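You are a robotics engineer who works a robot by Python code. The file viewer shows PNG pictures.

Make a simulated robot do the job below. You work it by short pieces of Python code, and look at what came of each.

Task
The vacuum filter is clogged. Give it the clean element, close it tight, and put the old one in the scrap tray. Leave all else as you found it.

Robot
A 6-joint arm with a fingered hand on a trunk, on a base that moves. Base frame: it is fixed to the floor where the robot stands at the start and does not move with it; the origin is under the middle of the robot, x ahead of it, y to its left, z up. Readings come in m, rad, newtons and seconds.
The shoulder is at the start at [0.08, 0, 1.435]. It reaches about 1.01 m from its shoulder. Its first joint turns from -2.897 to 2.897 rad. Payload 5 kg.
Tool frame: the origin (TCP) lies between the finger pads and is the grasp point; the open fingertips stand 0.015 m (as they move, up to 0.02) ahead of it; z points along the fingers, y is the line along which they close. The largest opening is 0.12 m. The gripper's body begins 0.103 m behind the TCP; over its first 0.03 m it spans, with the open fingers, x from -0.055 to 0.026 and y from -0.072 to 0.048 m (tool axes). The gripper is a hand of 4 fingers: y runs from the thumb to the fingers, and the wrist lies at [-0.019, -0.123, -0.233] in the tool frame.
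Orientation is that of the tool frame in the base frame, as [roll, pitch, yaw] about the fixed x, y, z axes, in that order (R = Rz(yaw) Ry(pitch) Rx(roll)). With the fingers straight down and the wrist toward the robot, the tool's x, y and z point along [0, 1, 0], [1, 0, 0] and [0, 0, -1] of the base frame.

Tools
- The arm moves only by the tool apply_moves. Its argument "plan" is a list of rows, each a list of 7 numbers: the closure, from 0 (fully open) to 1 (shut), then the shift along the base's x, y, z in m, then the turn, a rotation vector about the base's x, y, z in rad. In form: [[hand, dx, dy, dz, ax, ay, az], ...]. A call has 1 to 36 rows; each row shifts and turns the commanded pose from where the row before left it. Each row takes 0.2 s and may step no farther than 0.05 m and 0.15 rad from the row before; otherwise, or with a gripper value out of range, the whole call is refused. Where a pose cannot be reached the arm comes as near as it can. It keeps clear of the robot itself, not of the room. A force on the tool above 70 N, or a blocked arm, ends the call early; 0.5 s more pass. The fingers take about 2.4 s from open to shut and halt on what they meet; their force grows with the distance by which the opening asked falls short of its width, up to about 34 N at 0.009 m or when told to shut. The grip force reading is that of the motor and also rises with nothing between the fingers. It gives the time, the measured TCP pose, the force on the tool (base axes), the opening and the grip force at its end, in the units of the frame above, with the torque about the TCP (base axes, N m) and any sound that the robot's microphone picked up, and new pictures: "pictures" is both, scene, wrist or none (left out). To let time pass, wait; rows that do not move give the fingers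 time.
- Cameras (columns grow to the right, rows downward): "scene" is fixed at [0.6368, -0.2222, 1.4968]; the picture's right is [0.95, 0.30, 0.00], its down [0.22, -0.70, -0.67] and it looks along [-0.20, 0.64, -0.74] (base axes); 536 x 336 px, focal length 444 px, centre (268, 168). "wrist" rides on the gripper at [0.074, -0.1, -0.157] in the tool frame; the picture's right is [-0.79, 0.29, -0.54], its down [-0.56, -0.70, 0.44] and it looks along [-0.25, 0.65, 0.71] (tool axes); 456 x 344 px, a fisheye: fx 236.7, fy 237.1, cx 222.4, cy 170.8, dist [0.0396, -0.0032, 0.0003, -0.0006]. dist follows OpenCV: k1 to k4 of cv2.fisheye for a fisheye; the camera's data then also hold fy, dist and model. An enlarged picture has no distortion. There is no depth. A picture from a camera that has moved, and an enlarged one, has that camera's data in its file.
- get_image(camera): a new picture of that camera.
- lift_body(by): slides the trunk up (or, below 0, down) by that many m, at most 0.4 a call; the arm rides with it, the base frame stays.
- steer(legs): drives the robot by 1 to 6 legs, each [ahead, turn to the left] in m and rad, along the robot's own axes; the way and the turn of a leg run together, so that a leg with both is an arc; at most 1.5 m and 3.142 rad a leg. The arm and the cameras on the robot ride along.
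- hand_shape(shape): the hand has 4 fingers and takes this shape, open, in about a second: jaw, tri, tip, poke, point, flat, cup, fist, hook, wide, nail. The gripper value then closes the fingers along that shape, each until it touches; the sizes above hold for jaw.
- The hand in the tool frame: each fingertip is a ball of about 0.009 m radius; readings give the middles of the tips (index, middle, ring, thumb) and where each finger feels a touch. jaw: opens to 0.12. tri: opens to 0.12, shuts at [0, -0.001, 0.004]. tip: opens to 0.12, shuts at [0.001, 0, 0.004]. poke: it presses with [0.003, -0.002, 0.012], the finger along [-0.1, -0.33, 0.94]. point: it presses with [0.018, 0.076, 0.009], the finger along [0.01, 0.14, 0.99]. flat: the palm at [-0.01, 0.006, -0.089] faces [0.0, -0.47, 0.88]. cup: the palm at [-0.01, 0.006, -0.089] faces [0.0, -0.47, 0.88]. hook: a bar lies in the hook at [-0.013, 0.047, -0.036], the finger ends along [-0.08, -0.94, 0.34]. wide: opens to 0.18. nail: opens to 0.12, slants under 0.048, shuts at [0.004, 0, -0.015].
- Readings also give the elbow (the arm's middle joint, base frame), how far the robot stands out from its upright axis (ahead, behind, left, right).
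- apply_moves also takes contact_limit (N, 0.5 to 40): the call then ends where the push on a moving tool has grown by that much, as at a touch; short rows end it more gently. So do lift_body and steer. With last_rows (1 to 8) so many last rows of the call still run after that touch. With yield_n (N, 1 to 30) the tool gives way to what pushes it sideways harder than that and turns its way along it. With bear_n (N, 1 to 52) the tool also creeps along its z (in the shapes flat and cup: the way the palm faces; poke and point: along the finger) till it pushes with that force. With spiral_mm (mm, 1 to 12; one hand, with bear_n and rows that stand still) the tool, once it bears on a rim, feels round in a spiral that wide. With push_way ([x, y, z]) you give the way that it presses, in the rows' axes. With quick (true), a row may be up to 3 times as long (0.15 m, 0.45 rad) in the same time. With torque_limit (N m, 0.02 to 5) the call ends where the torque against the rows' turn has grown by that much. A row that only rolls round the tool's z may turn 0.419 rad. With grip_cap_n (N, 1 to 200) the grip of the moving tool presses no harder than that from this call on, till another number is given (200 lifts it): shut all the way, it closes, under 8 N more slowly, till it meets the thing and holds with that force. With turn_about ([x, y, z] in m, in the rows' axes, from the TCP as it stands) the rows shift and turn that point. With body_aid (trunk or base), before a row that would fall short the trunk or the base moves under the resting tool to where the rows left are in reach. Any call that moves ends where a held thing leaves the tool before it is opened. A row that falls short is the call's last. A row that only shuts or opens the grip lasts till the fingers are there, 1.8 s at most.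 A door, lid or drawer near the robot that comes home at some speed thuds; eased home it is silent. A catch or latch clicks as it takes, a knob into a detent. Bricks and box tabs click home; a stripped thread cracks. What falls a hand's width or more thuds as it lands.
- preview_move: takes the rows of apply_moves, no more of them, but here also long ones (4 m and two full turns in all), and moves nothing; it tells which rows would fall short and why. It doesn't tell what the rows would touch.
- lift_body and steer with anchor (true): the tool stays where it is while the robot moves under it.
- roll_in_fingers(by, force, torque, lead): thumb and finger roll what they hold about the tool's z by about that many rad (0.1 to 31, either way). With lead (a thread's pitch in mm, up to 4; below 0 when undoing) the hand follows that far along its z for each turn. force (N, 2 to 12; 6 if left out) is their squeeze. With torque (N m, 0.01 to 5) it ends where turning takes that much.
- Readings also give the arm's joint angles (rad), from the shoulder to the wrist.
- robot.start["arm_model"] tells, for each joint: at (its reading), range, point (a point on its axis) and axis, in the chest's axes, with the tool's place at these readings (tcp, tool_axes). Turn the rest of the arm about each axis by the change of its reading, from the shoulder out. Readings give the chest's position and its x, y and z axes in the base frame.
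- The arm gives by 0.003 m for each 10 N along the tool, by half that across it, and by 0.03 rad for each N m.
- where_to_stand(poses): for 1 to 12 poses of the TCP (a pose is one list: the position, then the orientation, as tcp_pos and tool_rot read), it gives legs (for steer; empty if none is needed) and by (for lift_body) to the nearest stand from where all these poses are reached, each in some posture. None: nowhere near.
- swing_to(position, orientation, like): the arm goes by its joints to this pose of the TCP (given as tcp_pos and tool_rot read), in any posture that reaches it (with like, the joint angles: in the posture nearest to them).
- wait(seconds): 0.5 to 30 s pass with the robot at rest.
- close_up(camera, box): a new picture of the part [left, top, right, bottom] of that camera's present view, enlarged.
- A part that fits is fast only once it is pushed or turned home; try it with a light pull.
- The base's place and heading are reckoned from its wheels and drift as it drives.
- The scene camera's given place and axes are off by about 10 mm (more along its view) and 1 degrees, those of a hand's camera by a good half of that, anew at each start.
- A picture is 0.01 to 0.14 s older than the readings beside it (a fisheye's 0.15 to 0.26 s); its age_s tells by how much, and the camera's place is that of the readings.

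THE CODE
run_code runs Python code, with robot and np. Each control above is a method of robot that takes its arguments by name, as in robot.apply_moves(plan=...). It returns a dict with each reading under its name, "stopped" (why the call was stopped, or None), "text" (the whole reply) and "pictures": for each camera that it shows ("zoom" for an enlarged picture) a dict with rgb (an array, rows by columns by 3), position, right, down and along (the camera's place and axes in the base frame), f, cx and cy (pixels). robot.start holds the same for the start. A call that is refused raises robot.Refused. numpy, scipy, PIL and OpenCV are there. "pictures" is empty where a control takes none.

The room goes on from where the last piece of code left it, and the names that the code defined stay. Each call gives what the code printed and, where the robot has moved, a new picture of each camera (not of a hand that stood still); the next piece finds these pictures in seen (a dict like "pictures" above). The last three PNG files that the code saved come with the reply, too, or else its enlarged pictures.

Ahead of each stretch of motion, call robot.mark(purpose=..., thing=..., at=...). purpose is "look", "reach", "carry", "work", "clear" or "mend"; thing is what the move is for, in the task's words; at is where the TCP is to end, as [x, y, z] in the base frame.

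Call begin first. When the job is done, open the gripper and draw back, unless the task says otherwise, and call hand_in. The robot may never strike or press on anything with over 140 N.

Request:
begin()

```text
The code runs in /workdir/runs/start0.
clock: 0.0
tcp_pos: [0.3087, 0.4723, 1.0267]
tool_rot: [3.141, 0.0, 1.57]
force: [0.1, 1.1, 0.6]
ft_torque: [0.0, 0.02, 0.01]
finger_gap: 0.1195
grasp_force: 0.0
shape: jaw
fingertips: [[0.0081, 0.0677, 0.0036], [-0.0145, 0.0688, 0.0048], [-0.0358, 0.0687, 0.0003], [0.0001, -0.0693, 0.0022]]
joint angles: [-1.339, 0.367, 0.0, 1.909, -0.698, -1.997, 0.949]
elbow: [0.1223, 0.1751, 1.0722]
trunk travel left (down, up): [-0.714, 0.126]
robot x, y, heading: [0.0009, 0.0023, -0.001]
stands out: [0.402, 0.296, 0.564, 0.338]
chest position: [-0.0001, 0.0004, 1.4359]
chest axes: [[1.0, 0.0, 0.0], [0.0, 1.0, -0.0002], [0.0, 0.0002, 1.0]]
at 0 s; pictures: scene, wrist
```

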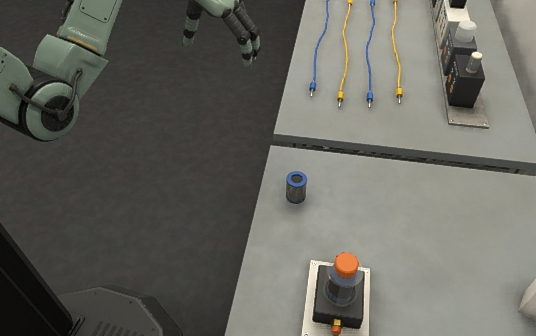

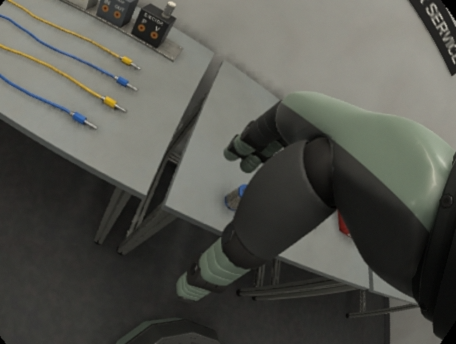

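```python
print(robot.start.keys())
for k,v in robot.start.items():
    if k!='pictures': print(k, v)
for c,p in robot.start['pictures'].items():
    print(c,{k:v for k,v in p.items() if k!='rgb'})
from PIL import Image
def save(p,name,s=1):
    im=Image.fromarray(p['rgb'])
    if s!=1: im=im.resize((im.width*s,im.height*s),Image.LANCZOS)
    im.save(name)
r=robot.close_up(camera='scene',box=[270,230,440,336]); save(r['pictures']['zoom'],'a.png',2)
print({k:v for k,v in r['pictures']['zoom'].items() if k!='rgb'})
r=robot.close_up(camera='scene',box=[250,155,345,215]); save(r['pictures']['zoom'],'b.png',2)
save(robot.start['pictures']['scene'],'c.png',3)
```

```text
dict_keys(['stopped', 'text', 'clock', 'tcp_pos', 'tool_rot', 'force', 'ft_torque', 'finger_gap', 'grasp_force', 'shape', 'fingertips', 'joint angles', 'elbow', 'trunk travel left (down, up)', 'robot x, y, heading', 'stands out', 'chest position', 'chest axes', 'pictures', 'arm_model'])
stopped None
text clock: 0.0
tcp_pos: [0.3087, 0.4723, 1.0267]
tool_rot: [3.141, 0.0, 1.57]
force: [0.1, 1.1, 0.6]
ft_torque: [0.0, 0.02, 0.01]
finger_gap: 0.1195
grasp_force: 0.0
shape: jaw
fingertips: [[0.0081, 0.0677, 0.0036], [-0.0145, 0.0688, 0.0048], [-0.0358, 0.0687, 0.0003], [0.0001, -0.0693, 0.0022]]
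joint angles: [-1.339, 0.367, 0.0, 1.909, -0.698, -1.997, 0.949]
elbow: [0.1223, 0.1751, 1.0722]
trunk travel left (down, up): [-0.714, 0.126]
robot x, y, heading: [0.0009, 0.0023, -0.001]
stands out: [0.402, 0.296, 0.564, 0.338]
chest position: [-0.0001, 0.0004, 1.4359]
chest axes: [[1.0, 0.0, 0.0], [0.0, 1.0, -0.0002], [0.0, 0.0002, 1.0]]
clock 0.0
tcp_pos [0.3087, 0.4723, 1.0267]
tool_rot [3.141, 0.0, 1.57]
force [0.1, 1.1, 0.6]
ft_torque [0.0, 0.02, 0.01]
finger_gap 0.1195
grasp_force 0.0
shape jaw
fingertips [[0.0081, 0.0677, 0.0036], [-0.0145, 0.0688, 0.0048], [-0.0358, 0.0687, 0.0003], [0.0001, -0.0693, 0.0022]]
joint angles [-1.339, 0.367, 0.0, 1.909, -0.698, -1.997, 0.949]
elbow [0.1223, 0.1751, 1.0722]
trunk travel left (down, up) [-0.714, 0.126]
robot x, y, heading [0.0009, 0.0023, -0.001]
stands out [0.402, 0.296, 0.564, 0.338]
chest position [-0.0001, 0.0004, 1.4359]
chest axes [[1.0, 0.0, 0.0], [0.0, 1.0, -0.0002], [0.0, 0.0002, 1.0]]
arm_model {'at': [-1.33814, 0.36669, 0.0, 1.90991, -0.69813, -1.99596, 0.94928], 'range': [[-2.86234, 2.86234], [-1.15192, 2.16421], [0.0, 0.0], [0.03491, 2.56563], [-2.86234, 2.86234], [-2.00713, 2.00713], [-3.00197, 3.00197]], 'point': [[0.0799, -0.0002, 0.1051], [0.0799, -0.0002, 0.0001], [0.09, 0.0424, -0.1139], [0.1219, 0.177, -0.3661], [0.1468, 0.282, -0.325], [0.1874, 0.4532, -0.175], [0.2295, 0.4532, -0.2309]], 'axis': [[0.0, 0.0002, -1.0], [0.9731, -0.2306, 0.0], [0.0, 0.0, 0.0], [0.9731, -0.2306, 0.0], [0.1755, 0.7405, 0.6488], [0.6492, -0.5824, 0.4892], [0.6018, 0.0001, -0.7986]], 'slides': [False, False, False, False, False, False, False], 'tcp': [0.3103, 0.4726, -0.408], 'tool_axes': [[0.0001, 1.0, 0.0002], [1.0, -0.0001, 0.0], [0.0, 0.0002, -1.0]]}
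scene {'position': array([ 0.6368, -0.2222,  1.4968]), 'right': array([0.9548, 0.2974, 0.    ]), 'down': array([ 0.2196, -0.705 , -0.6743]), 'along': array([-0.2005,  0.6438, -0.7384]), 'f': 443.9, 'cx': 268.0, 'cy': 168.0, 'age_s': 0.111}
wrist {'position': array([0.2104, 0.5454, 1.1846]), 'right': array([ 0.2887, -0.7891,  0.5423]), 'down': array([-0.701 , -0.56  , -0.4417]), 'along': array([ 0.6522, -0.2525, -0.7148]), 'f': 236.7, 'cx': 222.4, 'cy': 170.8, 'fy': 237.1, 'dist': array([ 0.0396, -0.0032,  0.0003, -0.0006]), 'model': 'fisheye', 'age_s': 0.175}
{'position': array([ 0.6368, -0.2222,  1.4968]), 'right': array([0.9548, 0.2974, 0.    ]), 'down': array([ 0.2196, -0.705 , -0.6743]), 'along': array([-0.2005,  0.6438, -0.7384]), 'f': 1399.5, 'cx': -6.3, 'cy': -193.7, 'age_s': 0.111}
at 0 s; pictures: a.png, b.png, c.png
```

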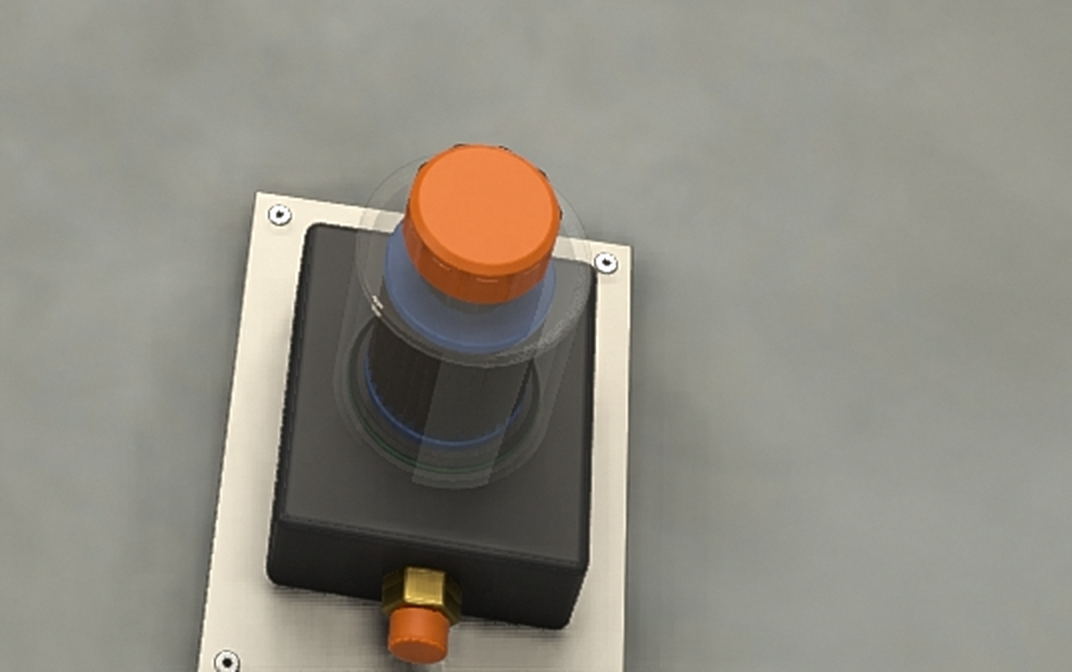

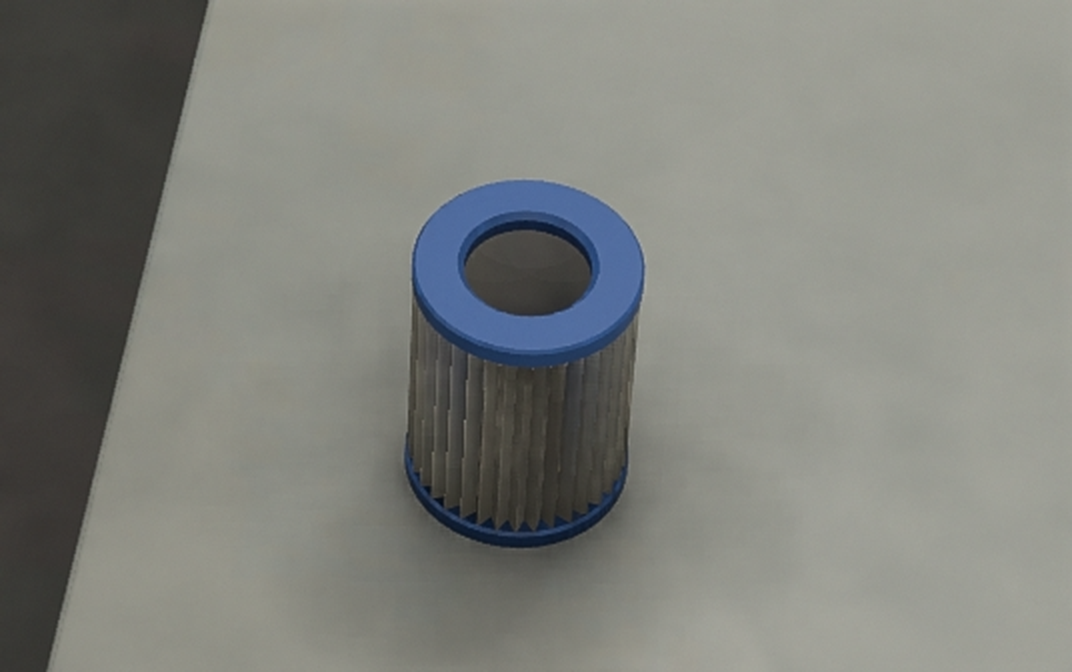

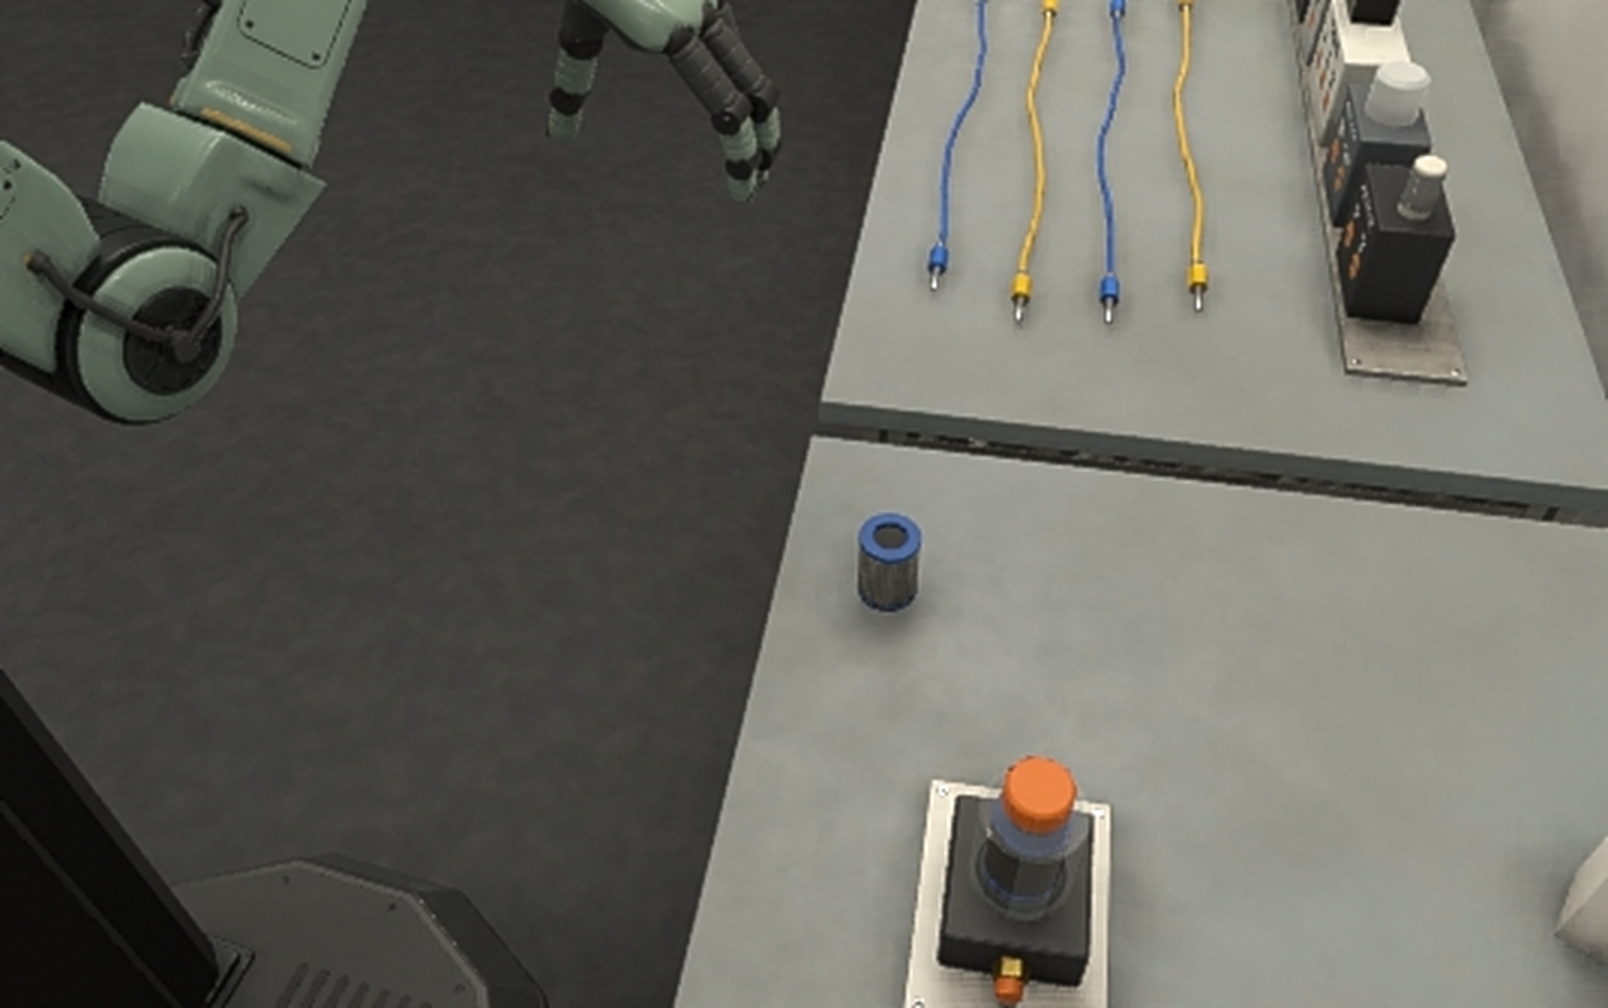

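```python
r=robot.get_image(camera='wrist'); save(r['pictures']['wrist'],'a.png',3)
r=robot.close_up(camera='wrist',box=[200,150,290,230]); save(r['pictures']['zoom'],'b.png',2)
r=robot.close_up(camera='wrist',box=[300,170,400,270]); save(r['pictures']['zoom'],'c.png',2)
```

```text
at 0 s; pictures: a.png, b.png, c.png
```

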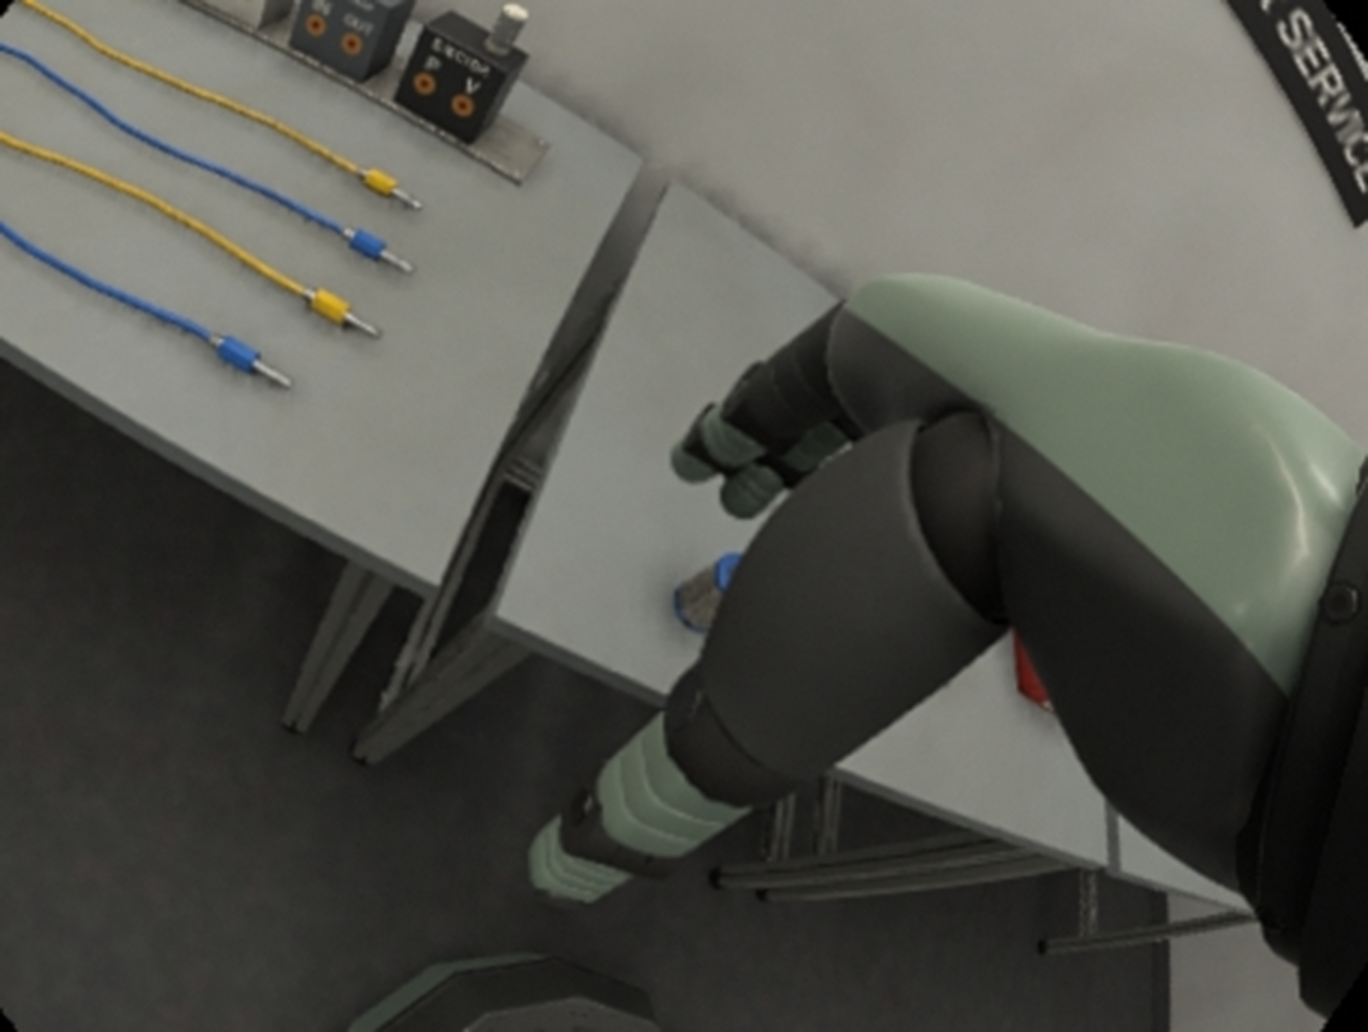

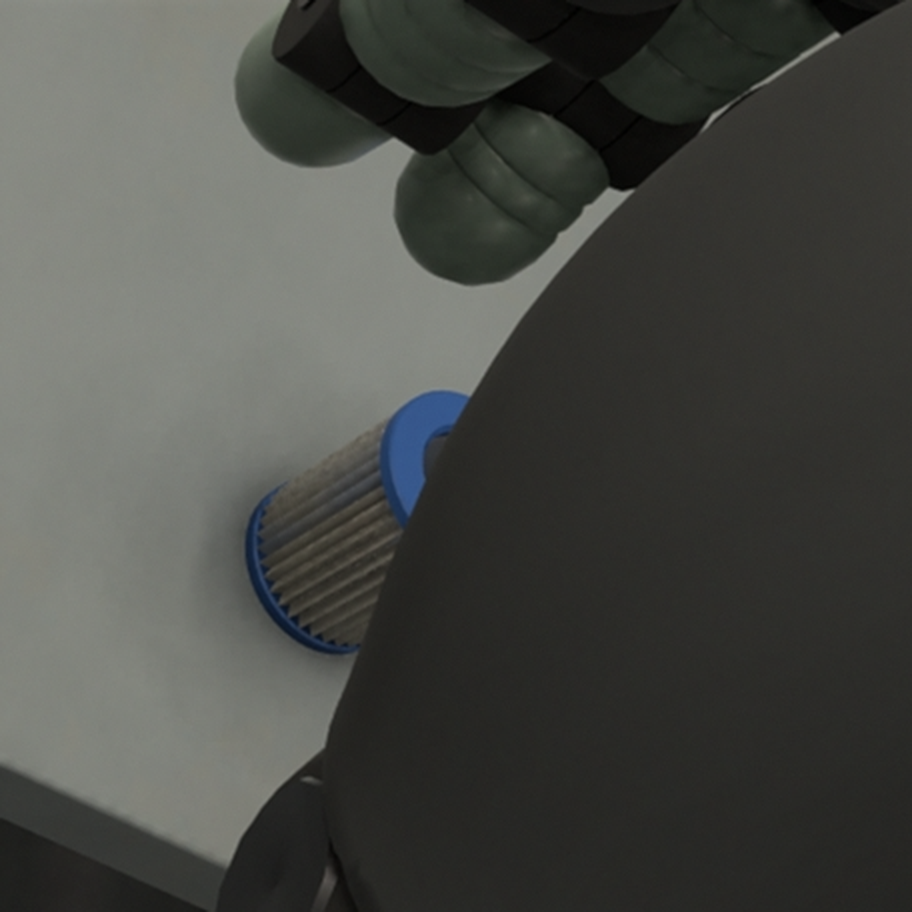

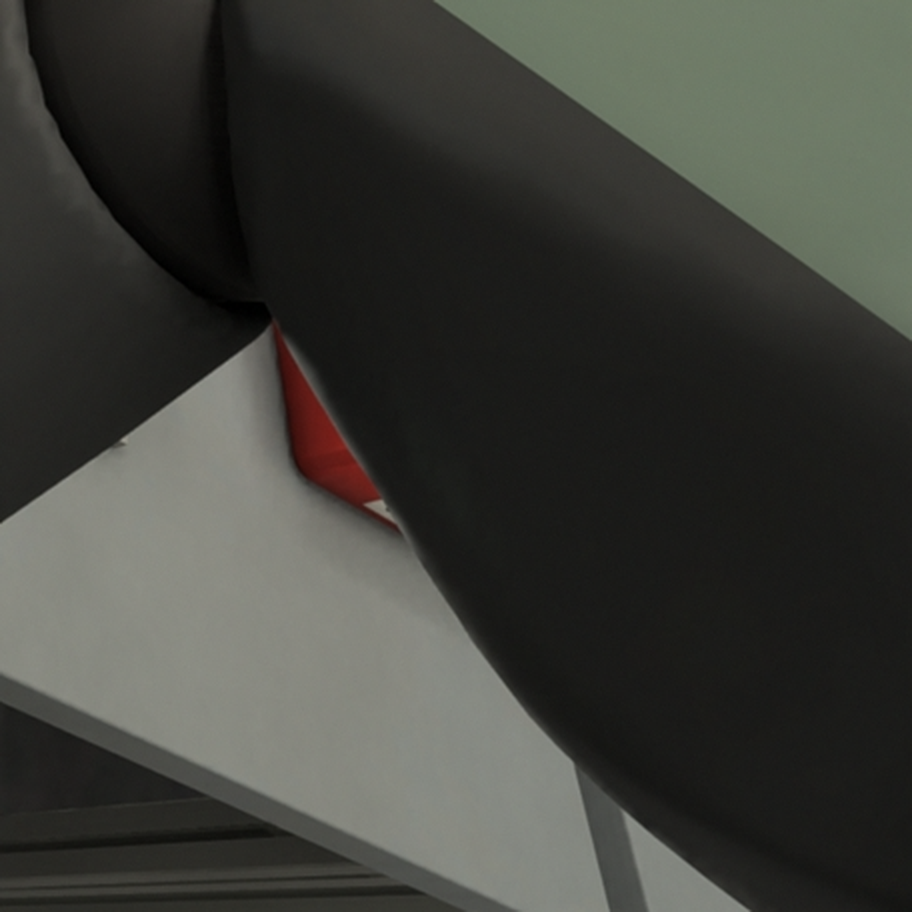

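```python
import cv2
from scipy.spatial.transform import Rotation as Rot
def ray(p,u,v):
    if p.get('model')=='fisheye':
        K=np.array([[p['f'],0,p['cx']],[0,p['fy'],p['cy']],[0,0,1]])
        x=(u-p['cx'])/p['f']; y=(v-p['cy'])/p['fy']; td=np.hypot(x,y); t=td
        k=p['dist']
        for _ in range(20):
            t=td/(1+k[0]*t**2+k[1]*t**4+k[2]*t**6+k[3]*t**8)
        s=np.sin(t)/max(td,1e-9)
        d=np.array([x*s,y*s,np.cos(t)])
    else:
        d=np.array([(u-p['cx'])/p['f'],(v-p['cy'])/p.get('fy',p['f']),1.])
    d=d[0]*np.array(p['right'])+d[1]*np.array(p['down'])+d[2]*np.array(p['along'])
    return np.array(p['position']),d/np.linalg.norm(d)
def proj(p,X):
    d=np.array(X)-p['position']; c=np.array([d@p['right'],d@p['down'],d@p['along']])
    if p.get('model')=='fisheye':
        r=np.hypot(c[0],c[1]); t=np.arctan2(r,c[2]); k=p['dist']
        td=t*(1+k[0]*t**2+k[1]*t**4+k[2]*t**6+k[3]*t**8)
        return np.array([p['cx']+p['f']*td*c[0]/r,p['cy']+p['fy']*td*c[1]/r])
    return np.array([p['cx']+p['f']*c[0]/c[2],p['cy']+p.get('fy',p['f'])*c[1]/c[2]])
def onz(p,u,v,z):
    o,d=ray(p,u,v); return o+d*(z-o[2])/d[2]
def tri(*rays):
    A=np.zeros((3,3));b=np.zeros(3)
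    for o,d in rays:
        M=np.eye(3)-np.outer(d,d);A+=M;b+=M@o
    X=np.linalg.solve(A,b)
    return X,[float(np.linalg.norm((np.eye(3)-np.outer(d,d))@(X-o))) for o,d in rays]
np.set_printoptions(precision=4,suppress=True)
S0=robot.start['pictures']['scene'];W0=robot.start['pictures']['wrist']
for n,a,b in [('corner',(812,436),(497,616)),('corner2',(822,402),(440,585)),('plug1',(934,289),(291,384)),('plug2',(1019,321),(381,334)),('plug3',(1108,321),(412,269)),('plug4',(1199,310),(422,206)),('plate',(1466,380),(549,145)),('plate2',(1346,371),(520,181))]:
    print(n,tri(ray(S0,a[0]/3,a[1]/3),ray(W0,b[0]/3,b[1]/3)))
for n,t in [('index',robot.start['fingertips'][0]),('mid',robot.start['fingertips'][1]),('ring',robot.start['fingertips'][2]),('thumb',robot.start['fingertips'][3])]:
    X=np.array(robot.start['tcp_pos'])+Rot.from_euler('xyz',robot.start['tool_rot']).apply(t)
    print(n,X,proj(S0,X)*3,proj(W0,X)*3)
```

```text
corner (array([0.4252, 0.4806, 0.7716]), [0.0008138605059410205, 0.0008138605059410618])
corner2 (array([0.4215, 0.5222, 0.7699]), [0.0017089396787351007, 0.0017089396787350092])
plug1 (array([0.4754, 0.6806, 0.778 ]), [0.0035587278812295947, 0.003558727881229679])
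plug2 (array([0.554 , 0.6584, 0.7806]), [0.00439842447293362, 0.0043984244729334985])
plug3 (array([0.6251, 0.6784, 0.7833]), [0.005124605279121116, 0.005124605279121127])
plug4 (array([0.696 , 0.7167, 0.7834]), [0.005793343016097412, 0.0057933430160972835])
plate (array([0.9074, 0.6889, 0.7851]), [0.005339661099211728, 0.005339661099211732])
plate2 (array([0.8173, 0.6763, 0.7825]), [0.0064493004006909655, 0.00644930040069091])
index [0.3764 0.4803 1.0231] [742.1359 140.6398] [701.7676 486.8767]
mid [0.3775 0.4577 1.0219] [732.1009 161.545 ] [750.6654 523.2877]
ring [0.3774 0.4364 1.0264] [720.1852 173.8068] [803.3896 551.3622]
thumb [0.2394 0.4725 1.0245] [541.1412 110.879 ] [578.5145 900.0677]
at 0 s; pictures: none, as the robot has not moved
```

```python
for n,a in [('el base',(887,585)),('plate TL',(933,780)),('plate TR',(1111,804)),('table near',(680,1000)),('white thing',(1560,925)),('table far',(1600,527))]:
    print(n,onz(S0,a[0]/3,a[1]/3,0.775))
for z in (0.85,0.87,0.89,0.91,0.93): print(z,onz(S0,1039/3,790/3,z), 'ring',onz(S0,1024/3,875/3,z-0.07))
for n,a in [('red',(1020,692)),('red2',(1052,713)),('table end',(1108,868)),('far corner',(668,180)),('el',(700,605))]:
    print(n,onz(W0,a[0]/3,a[1]/3,0.775))
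print(ray(W0,1300/3,100/3))
r=robot.close_up(camera='scene',box=[460,270,536,336]); save(r['pictures']['zoom'],'a.png',2)
r=robot.close_up(camera='wrist',box=[380,0,456,90]); save(r['pictures']['zoom'],'b.png',2)
r=robot.close_up(camera='scene',box=[160,0,280,80]); save(r['pictures']['zoom'],'c.png',2); Z0=r['pictures']['zoom']
```

```text
el base [0.5186 0.3515 0.775 ]
plate TL [0.5854 0.2106 0.775 ]
plate TR [0.6928 0.2266 0.775 ]
table near [0.4854 0.0357 0.775 ]
white thing [0.9485 0.2252 0.775 ]
table far [0.9967 0.5567 0.775 ]
0.85 [0.6479 0.1768 0.85  ] ring [0.651 0.162 0.78 ]
0.87 [0.6476 0.1645 0.87  ] ring [0.6507 0.1513 0.8   ]
0.89 [0.6472 0.1521 0.89  ] ring [0.6503 0.1406 0.82  ]
0.91 [0.6469 0.1398 0.91  ] ring [0.6499 0.1299 0.84  ]
0.93 [0.6465 0.1275 0.93  ] ring [0.6495 0.1192 0.86  ]
red [ 0.6764 -0.0912  0.775 ]
red2 [ 0.6837 -0.167   0.775 ]
table end [ 0.5259 -0.3196  0.775 ]
far corner [1.0429 0.5673 0.775 ]
el [0.5249 0.3468 0.775 ]
(array([0.2104, 0.5454, 1.1846]), array([ 0.8722, -0.4354,  0.2229]))
at 0 s; pictures: a.png, b.png, c.png
```

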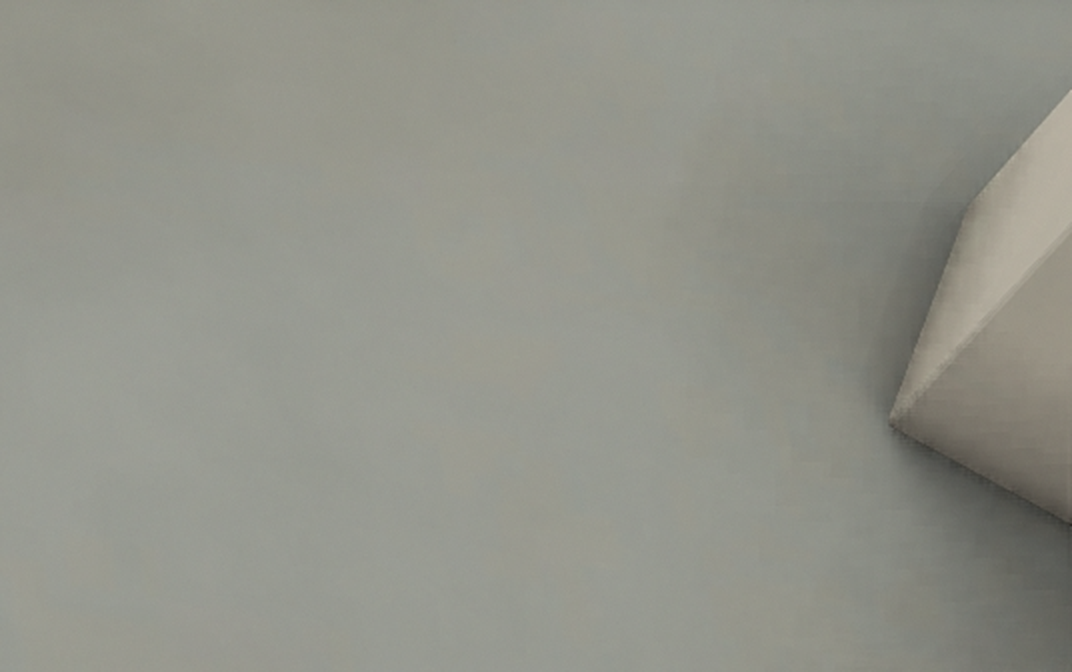

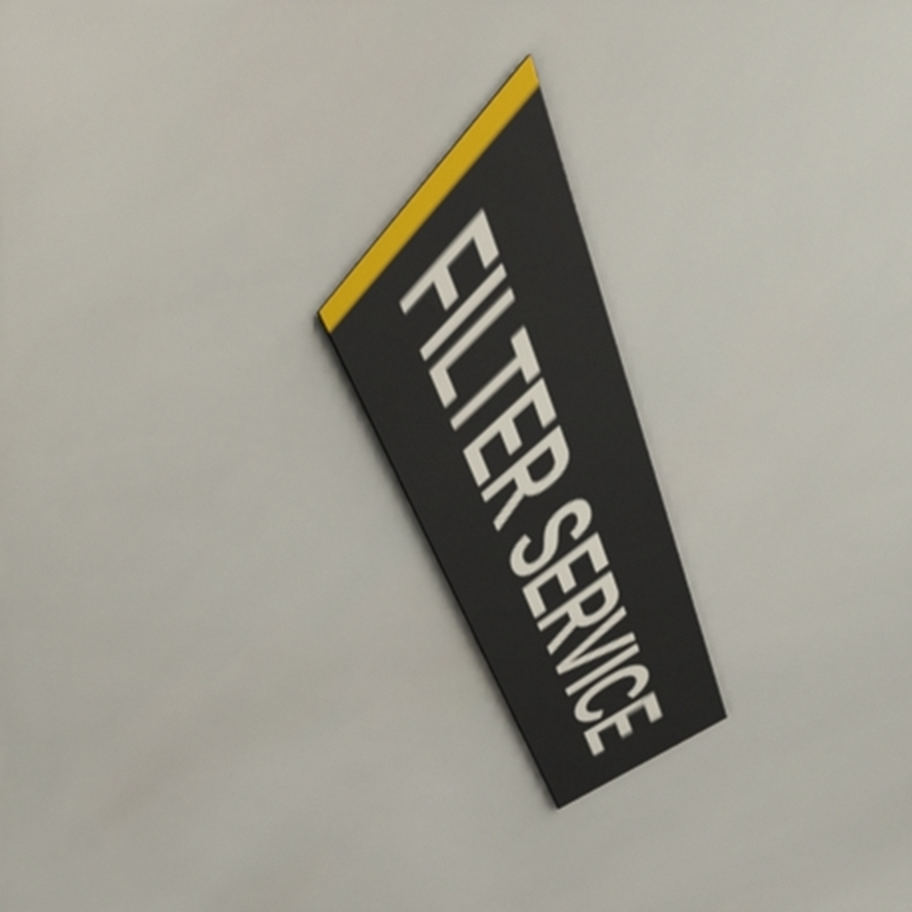

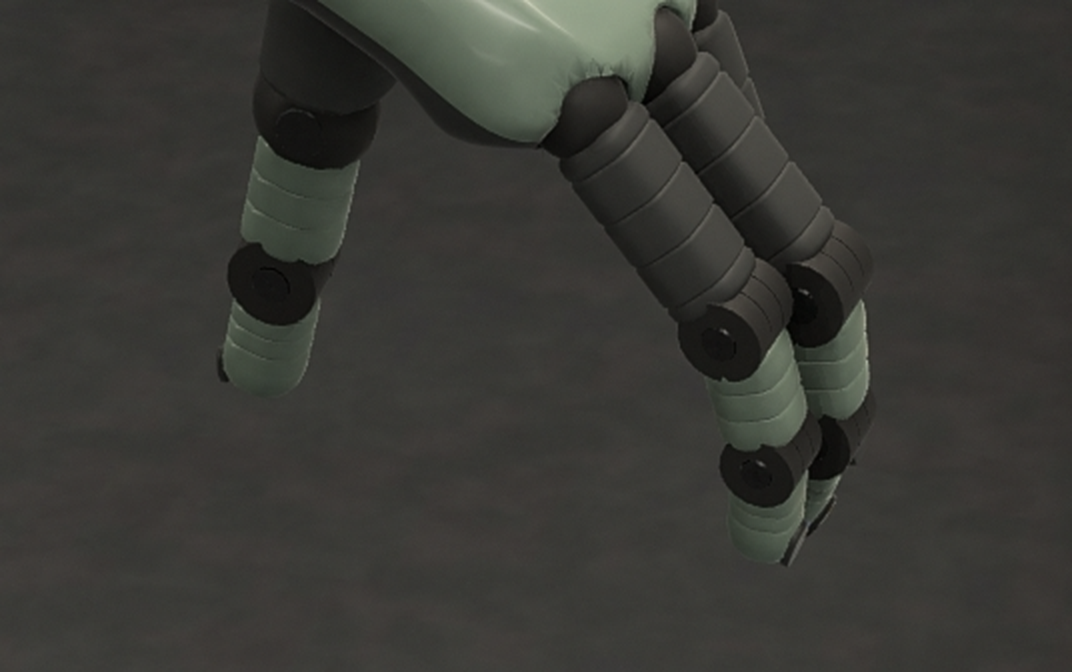

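```python
from scipy.optimize import least_squares
AM=robot.start['arm_model']; q0=np.array(AM['at']); PT=np.array(AM['point']); AX=np.array(AM['axis']); RG=np.array(AM['range'])
T0=np.array(AM['tcp']); R0=np.array(AM['tool_axes']).T
CH=np.array(robot.start['chest position'])
def fk(q,ch=None,all=False):
    ch=CH if ch is None else np.array(ch)
    R=np.eye(3);t=np.zeros(3);pts=[]
    for i in range(7):
        pts.append(R@PT[i]+t+ch)
        if i==2: continue
        Ri=Rot.from_rotvec(AX[i]/np.linalg.norm(AX[i])*(q[i]-q0[i])).as_matrix()
        t=t+R@(PT[i]-Ri@PT[i]); R=R@Ri
    if all: return R@T0+t+ch,R@R0,np.array(pts)
    return R@T0+t+ch,R@R0
IDX=[0,1,3,4,5,6]
def ik(p,R,qi,ch=None):
    def f(x):
        q=np.zeros(7);q[IDX]=x;a,b=fk(q,ch)
        return np.r_[a-p,0.2*Rot.from_matrix(b@R.T).as_rotvec()]
    x0=np.clip(np.array(qi)[IDX],RG[IDX,0]+1e-6,RG[IDX,1]-1e-6)
    s=least_squares(f,x0,bounds=(RG[IDX,0],RG[IDX,1]))
    q=np.zeros(7);q[IDX]=s.x
    return q,np.linalg.norm(s.fun)
def Rdown(yaw_deg): return Rot.from_euler('xyz',[np.pi,0,np.radians(yaw_deg)]).as_matrix()
for z in (0.9,1.05):
  for sgn in (-1,1):
    q=q0.copy()
    for a in np.linspace(0,1,6): q,e=ik(fk(q0)[0]*(1-a)+a*np.array([0.65,0.135,z]),Rdown(90),q)
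    for yaw in range(90,90+sgn*181,sgn*15):
        q,e=ik(np.array([0.65,0.135,z]),Rdown(yaw),q)
        print(z,yaw,q.round(2),round(e,4),fk(q,all=True)[2][3].round(2))
```

```text
0.9 90 [-0.25  0.23  0.    1.7  -0.16 -1.31  0.24] 0.0 [0.21 0.03 1.05]
0.9 75 [-0.32  0.25  0.    1.68 -0.34 -1.38  0.55] 0.0 [0.21 0.04 1.05]
0.9 60 [-0.38  0.29  0.    1.61 -0.49 -1.48  0.84] 0.0 [0.22 0.06 1.06]
0.9 45 [-0.42  0.35  0.    1.52 -0.6  -1.6   1.1 ] 0.0 [0.24 0.07 1.07]
0.9 30 [-0.44  0.43  0.    1.4  -0.65 -1.73  1.35] 0.0 [0.27 0.09 1.08]
0.9 15 [-0.45  0.52  0.    1.26 -0.66 -1.85  1.59] 0.0 [0.29 0.1  1.1 ]
0.9 0 [-0.44  0.61  0.    1.09 -0.62 -1.94  1.85] 0.0 [0.32 0.11 1.13]
0.9 -15 [-0.42  0.72  0.    0.91 -0.54 -2.    2.11] 0.0 [0.35 0.12 1.15]
0.9 -30 [-0.39  0.84  0.    0.66 -0.42 -2.01  2.4 ] 0.0016 [0.38 0.12 1.19]
0.9 -45 [-0.35  0.99  0.    0.35 -0.27 -1.93  2.69] 0.0 [0.42 0.12 1.25]
0.9 -60 [-0.31  1.07  0.    0.21 -0.14 -1.88  2.92] 0.0071 [0.44 0.11 1.27]
0.9 -75 [-0.25  1.07  0.    0.22 -0.01 -1.89  3.  ] 0.0279 [0.44 0.09 1.27]
0.9 -90 [-0.17  1.15  0.    0.03  0.14 -1.78  3.  ] 0.0644 [0.46 0.06 1.3 ]
0.9 90 [-0.25  0.23  0.    1.7  -0.16 -1.31  0.24] 0.0 [0.21 0.03 1.05]
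0.9 105 [-0.18  0.24  0.    1.7   0.05 -1.29 -0.08] 0.0 [0.21 0.02 1.05]
0.9 120 [-0.12  0.27  0.    1.65  0.25 -1.32 -0.39] 0.0 [0.22 0.02 1.05]
0.9 135 [-0.07  0.32  0.    1.58  0.41 -1.39 -0.68] 0.0 [0.24 0.01 1.06]
0.9 150 [-0.04  0.39  0.    1.47  0.54 -1.49 -0.95] 0.0 [0.27 0.01 1.07]
0.9 165 [-0.02  0.47  0.    1.34  0.62 -1.6  -1.2 ] 0.0 [0.3  0.   1.09]
0.9 180 [-0.02  0.56  0.    1.19  0.65 -1.7  -1.45] 0.0 [0.33 0.01 1.11]
0.9 195 [-0.03  0.66  0.    1.02  0.64 -1.79 -1.69] 0.0 [0.36 0.01 1.14]
0.9 210 [-0.06  0.76  0.    0.82  0.59 -1.85 -1.95] 0.0 [0.39 0.02 1.17]
0.9 225 [-0.09  0.89  0.    0.57  0.51 -1.87 -2.21] 0.0 [0.42 0.03 1.21]
0.9 240 [-0.13  1.06  0.    0.21  0.38 -1.78 -2.5 ] 0.0027 [0.45 0.05 1.27]
0.9 255 [-0.17  1.07  0.    0.21  0.27 -1.83 -2.71] 0.0095 [0.45 0.07 1.27]
0.9 270 [-0.22  1.07  0.    0.21  0.14 -1.86 -2.92] 0.0126 [0.45 0.08 1.28]
1.05 90 [-0.25  0.39  0.    1.95 -0.15 -1.71  0.18] 0.0 [0.26 0.05 1.07]
1.05 75 [-0.32  0.41  0.    1.92 -0.34 -1.76  0.42] 0.0 [0.27 0.06 1.08]
1.05 60 [-0.38  0.44  0.    1.86 -0.51 -1.83  0.65] 0.0 [0.27 0.08 1.08]
1.05 45 [-0.42  0.49  0.    1.77 -0.64 -1.92  0.87] 0.0 [0.29 0.09 1.1 ]
1.05 30 [-0.44  0.55  0.    1.66 -0.73 -2.01  1.09] 0.0036 [0.3  0.11 1.11]
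1.05 15 [-0.46  0.56  0.    1.58 -0.79 -2.01  1.32] 0.0291 [0.3  0.11 1.11]
1.05 0 [-0.46  0.59  0.    1.49 -0.81 -2.01  1.56] 0.0564 [0.31 0.11 1.12]
1.05 -15 [-0.45  0.62  0.    1.38 -0.78 -2.01  1.81] 0.0839 [0.32 0.12 1.13]
1.05 -30 [-0.38  1.32  0.    0.03 -0.4  -2.01  2.45] 0.0413 [0.45 0.15 1.37]
1.05 -45 [-0.35  1.32  0.    0.03 -0.28 -2.01  2.68] 0.0329 [0.46 0.14 1.37]
1.05 -60 [-0.31  1.33  0.    0.03 -0.14 -2.01  2.92] 0.0293 [0.47 0.12 1.37]
1.05 -75 [-0.25  1.33  0.    0.03 -0.02 -2.01  3.  ] 0.0381 [0.47 0.1  1.38]
1.05 -90 [-0.18  1.33  0.    0.03  0.1  -2.01  3.  ] 0.0736 [0.48 0.07 1.38]
1.05 90 [-0.25  0.39  0.    1.95 -0.15 -1.71  0.18] 0.0 [0.26 0.05 1.07]
1.05 105 [-0.18  0.4   0.    1.94  0.05 -1.69 -0.06] 0.0 [0.27 0.04 1.08]
1.05 120 [-0.12  0.42  0.    1.9   0.24 -1.71 -0.3 ] 0.0 [0.28 0.02 1.08]
1.05 135 [-0.07  0.46  0.    1.82  0.41 -1.75 -0.53] 0.0 [0.3  0.02 1.09]
1.05 150 [-0.04  0.52  0.    1.72  0.55 -1.82 -0.75] 0.0 [0.32 0.01 1.1 ]
1.05 165 [-0.02  0.59  0.    1.6   0.66 -1.9  -0.98] 0.0 [0.34 0.01 1.12]
1.05 180 [-0.02  0.66  0.    1.46  0.72 -1.99 -1.2 ] 0.0 [0.36 0.01 1.14]
1.05 195 [-0.02  0.71  0.    1.33  0.76 -2.01 -1.43] 0.0206 [0.37 0.01 1.15]
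1.05 210 [-0.04  0.81  0.    1.09  0.74 -2.01 -1.68] 0.046 [0.4  0.01 1.18]
1.05 225 [-0.1   1.23  0.    0.22  0.52 -2.01 -2.18] 0.037 [0.48 0.04 1.34]
1.05 240 [-0.13  1.33  0.    0.03  0.4  -1.97 -2.45] 0.0243 [0.48 0.05 1.38]
1.05 255 [-0.18  1.33  0.    0.03  0.28 -2.01 -2.66] 0.0175 [0.48 0.07 1.38]
1.05 270 [-0.22  1.33  0.    0.03  0.15 -2.01 -2.89] 0.0207 [0.47 0.09 1.38]
at 0 s; pictures: none, as the robot has not moved
```

```python
Rs=Rot.from_euler('xyz',robot.start['tool_rot']).as_matrix(); ps=np.array(robot.start['tcp_pos'])
CAMp=Rs.T@(W0['position']-ps); CAMR=Rs.T@np.c_[W0['right'],W0['down'],W0['along']]
print(CAMp,CAMR)
def wcam(p,R):
    c=dict(W0); c['position']=np.array(p)+R@CAMp; M=R@CAMR; c['right'],c['down'],c['along']=M.T; return c
def simview(p,R):
    c=wcam(p,R); im=(W0['rgb']*0.7).astype(np.uint8).copy()
    for x in np.arange(0.5,1.11,0.1):
        for y in np.arange(-0.3,0.41,0.1):
            u=proj(c,[x,y,0.775]).astype(int); cv2.circle(im,tuple(u),2,(255,255,0) if y<0.05 else (0,255,255),-1)
    cv2.line(im,tuple(proj(c,[0.65,0.135,0.775]).astype(int)),tuple(proj(c,[0.65,0.135,0.92]).astype(int)),(255,128,0),4)
    cv2.circle(im,tuple(proj(c,[0.73,-0.13,0.78]).astype(int)),6,(255,0,0),-1)
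    return im
ims=[]
for p,y in [((0.52,0.25,1.05),45),((0.55,0.15,1.03),30),((0.5,0.05,1.03),45),((0.5,0.0,1.03),70),((0.55,0.2,1.0),15),((0.65,0.135,0.98),15)]:
    ims.append(simview(p,Rdown(y))); print(p,y,ik(np.array(p),Rdown(y),q0))
Image.fromarray(np.vstack([np.hstack(ims[:3]),np.hstack(ims[3:])])).save('a.png')
```

```text
[ 0.073  -0.0983 -0.158 ] [[-0.7889 -0.5606 -0.252 ]
 [ 0.2896 -0.7008  0.652 ]
 [-0.5421  0.4413  0.7152]]
(0.52, 0.25, 1.05) 45 (array([-0.7729,  0.3286,  0.    ,  1.9749, -0.7957, -2.0071,  1.0604]), np.float64(0.02743365418998942))
(0.55, 0.15, 1.03) 30 (array([-0.5721,  0.2873,  0.    ,  1.9716, -0.7931, -2.0071,  1.1373]), np.float64(0.027773988137717195))
(0.5, 0.05, 1.03) 45 (array([-0.3679,  0.1128,  0.    ,  2.2928, -0.6544, -2.0071,  0.7464]), np.float64(0.0013896631413683265))
(0.5, 0.0, 1.03) 70 (array([-0.0791,  0.0243,  0.    ,  2.4094, -0.2612, -1.8242,  0.2825]), np.float64(1.2574667627127779e-08))
(0.55, 0.2, 1.0) 15 (array([-0.6563,  0.3341,  0.    ,  1.7677, -0.7883, -2.0071,  1.5051]), np.float64(0.049225122981318696))
(0.65, 0.135, 0.98) 15 (array([-0.4461,  0.5605,  0.    ,  1.4242, -0.7112, -2.0066,  1.4512]), np.float64(5.660514645958032e-09))
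at 0 s; pictures: a.png
```

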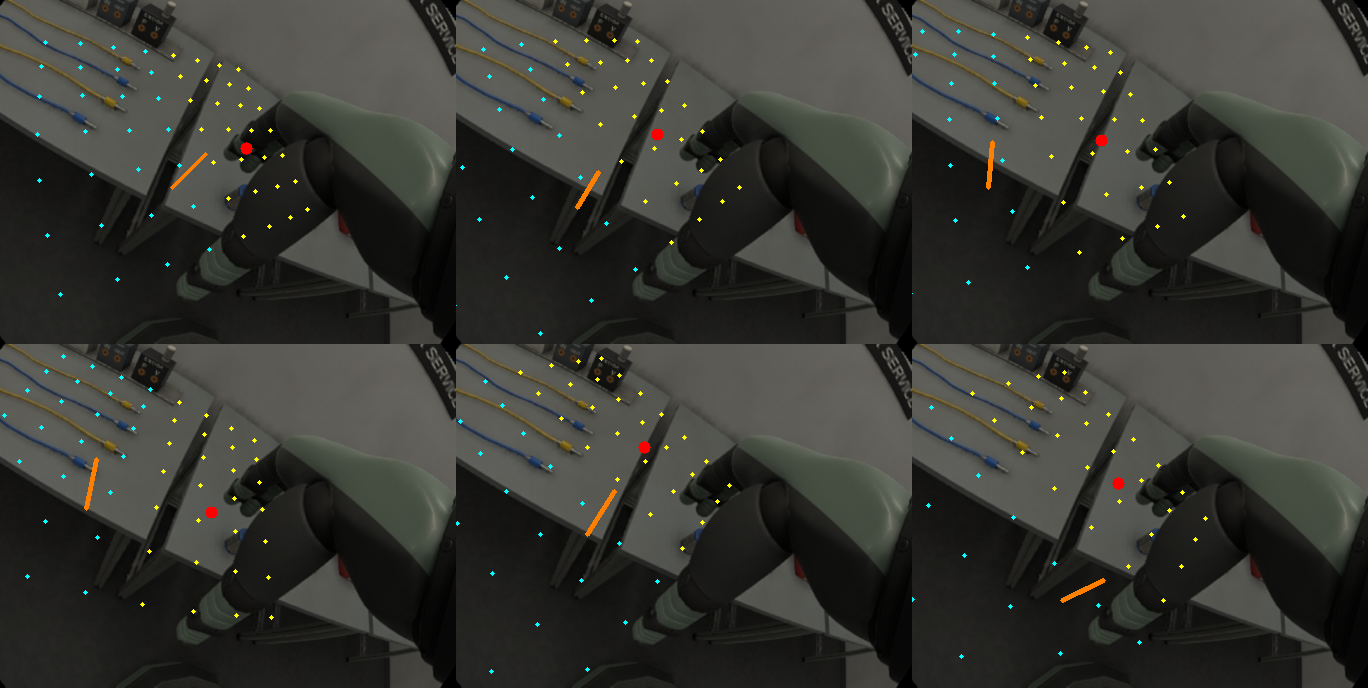

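```python
last=robot.start
def pose(r=None):
    r=r or last
    return np.array(r['tcp_pos']),Rot.from_euler('xyz',r['tool_rot']).as_matrix()
def yawof(R): return np.degrees(np.arctan2(R[1,0],R[0,0]))
def path_rows(pts,yaws,hands,step=0.035,astep=0.12,start=None,nmin=2):
    # smooth path through pts (positions), tool straight down with given yaws (deg)
    from scipy.interpolate import PchipInterpolator as P
    p0,Ra=start or pose()
    y0=yawof(Ra)
    while y0-yaws[0]>180: y0-=360
    while y0-yaws[0]<-180: y0+=360
    Pp=np.vstack([p0]+[np.array(p,float) for p in pts]); Y=np.radians([y0]+list(yaws))
    seg=np.maximum(np.linalg.norm(np.diff(Pp,axis=0),axis=1)/step,np.abs(np.diff(Y))/astep); seg=np.maximum(seg,1e-3)
    s=np.r_[0,np.cumsum(seg)]
    fp=P(s,Pp,axis=0); fy=P(s,Y)
    H=np.array(hands if np.ndim(hands) else [hands]*(len(pts)+1),float)
    n=max(nmin,int(np.ceil(s[-1]*1.15)))
    while True:
        t=np.linspace(0,1,n+1); t=0.6*t+0.4*(3*t**2-2*t**3); t=t*s[-1]
        X=fp(t); yy=fy(t)
        Rl=[Ra]+[Rdown(np.degrees(a)) for a in yy[1:]]
        rows=[[float(np.interp(t[i+1],s,H))]+list(X[i+1]-X[i])+list(Rot.from_matrix(Rl[i+1]@Rl[i].T).as_rotvec()) for i in range(n)]
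        A=np.array(rows)
        if np.linalg.norm(A[:,1:4],axis=1).max()<0.049 and np.linalg.norm(A[:,4:],axis=1).max()<0.148: break
        n+=1
    return [[float(x) for x in r] for r in rows]
def show(r):
    print('\n'.join(l for l in r['text'].split('\n') if not l.startswith(('chest axes','stands out','robot x','elbow','trunk'))))
def do(rows,**k):
    global last
    last=robot.apply_moves(plan=rows,**k); show(last); return last
rows=path_rows([(0.50,0.28,1.02),(0.61,0.16,1.0)],[70,28],0.0)
print(len(rows)); print(robot.preview_move(plan=rows)['text'])
```

```text
16
every row is in reach
fingertips at the last pose, as now bent (base frame): [[0.651, 0.104, 0.996], [0.632, 0.093, 0.995], [0.612, 0.083, 1.0], [0.579, 0.221, 0.998]]
at 0 s; pictures: scene, wrist
```

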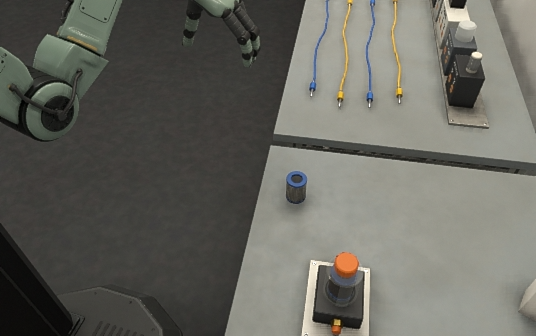

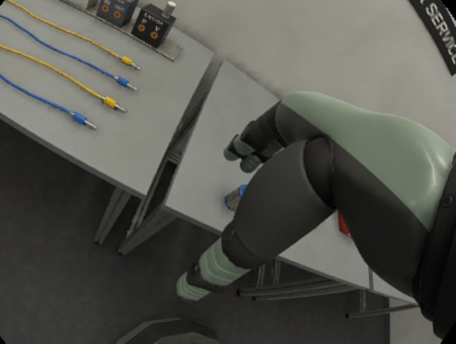

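```python
ZF0=robot.close_up(camera='scene',box=[275,245,415,333])['pictures']['zoom']; save(ZF0,'zf0.png',2)
robot.mark(purpose='reach',thing='filter bowl knob',at=[0.61,0.16,1.0])
r=do(rows,pictures='both'); P1=r['pictures']; r1=r
save(P1['wrist'],'a.png',3); save(P1['scene'],'b.png',2)
```

```text
clock: 3.8
tcp_pos: [0.6131, 0.1611, 0.9978]
tool_rot: [3.137, -0.007, 0.493]
force: [-0.2, -0.1, 0.1]
ft_torque: [-0.01, -0.02, 0.01]
finger_gap: 0.1198
grasp_force: 0.0
shape: jaw
fingertips: [[0.0081, 0.0677, 0.0036], [-0.0145, 0.0688, 0.0048], [-0.0358, 0.0687, 0.0003], [0.0001, -0.0693, 0.0022]]
joint angles: [-0.52, 0.459, 0.0, 1.66, -0.733, -2.011, 1.239]
joints allow a turn about the tool's z of: [0.0, -2.793]
chest position: [-0.0004, 0.0005, 1.436]
at 4 s; pictures: scene, wrist, zf0.png, a.png, b.png
```

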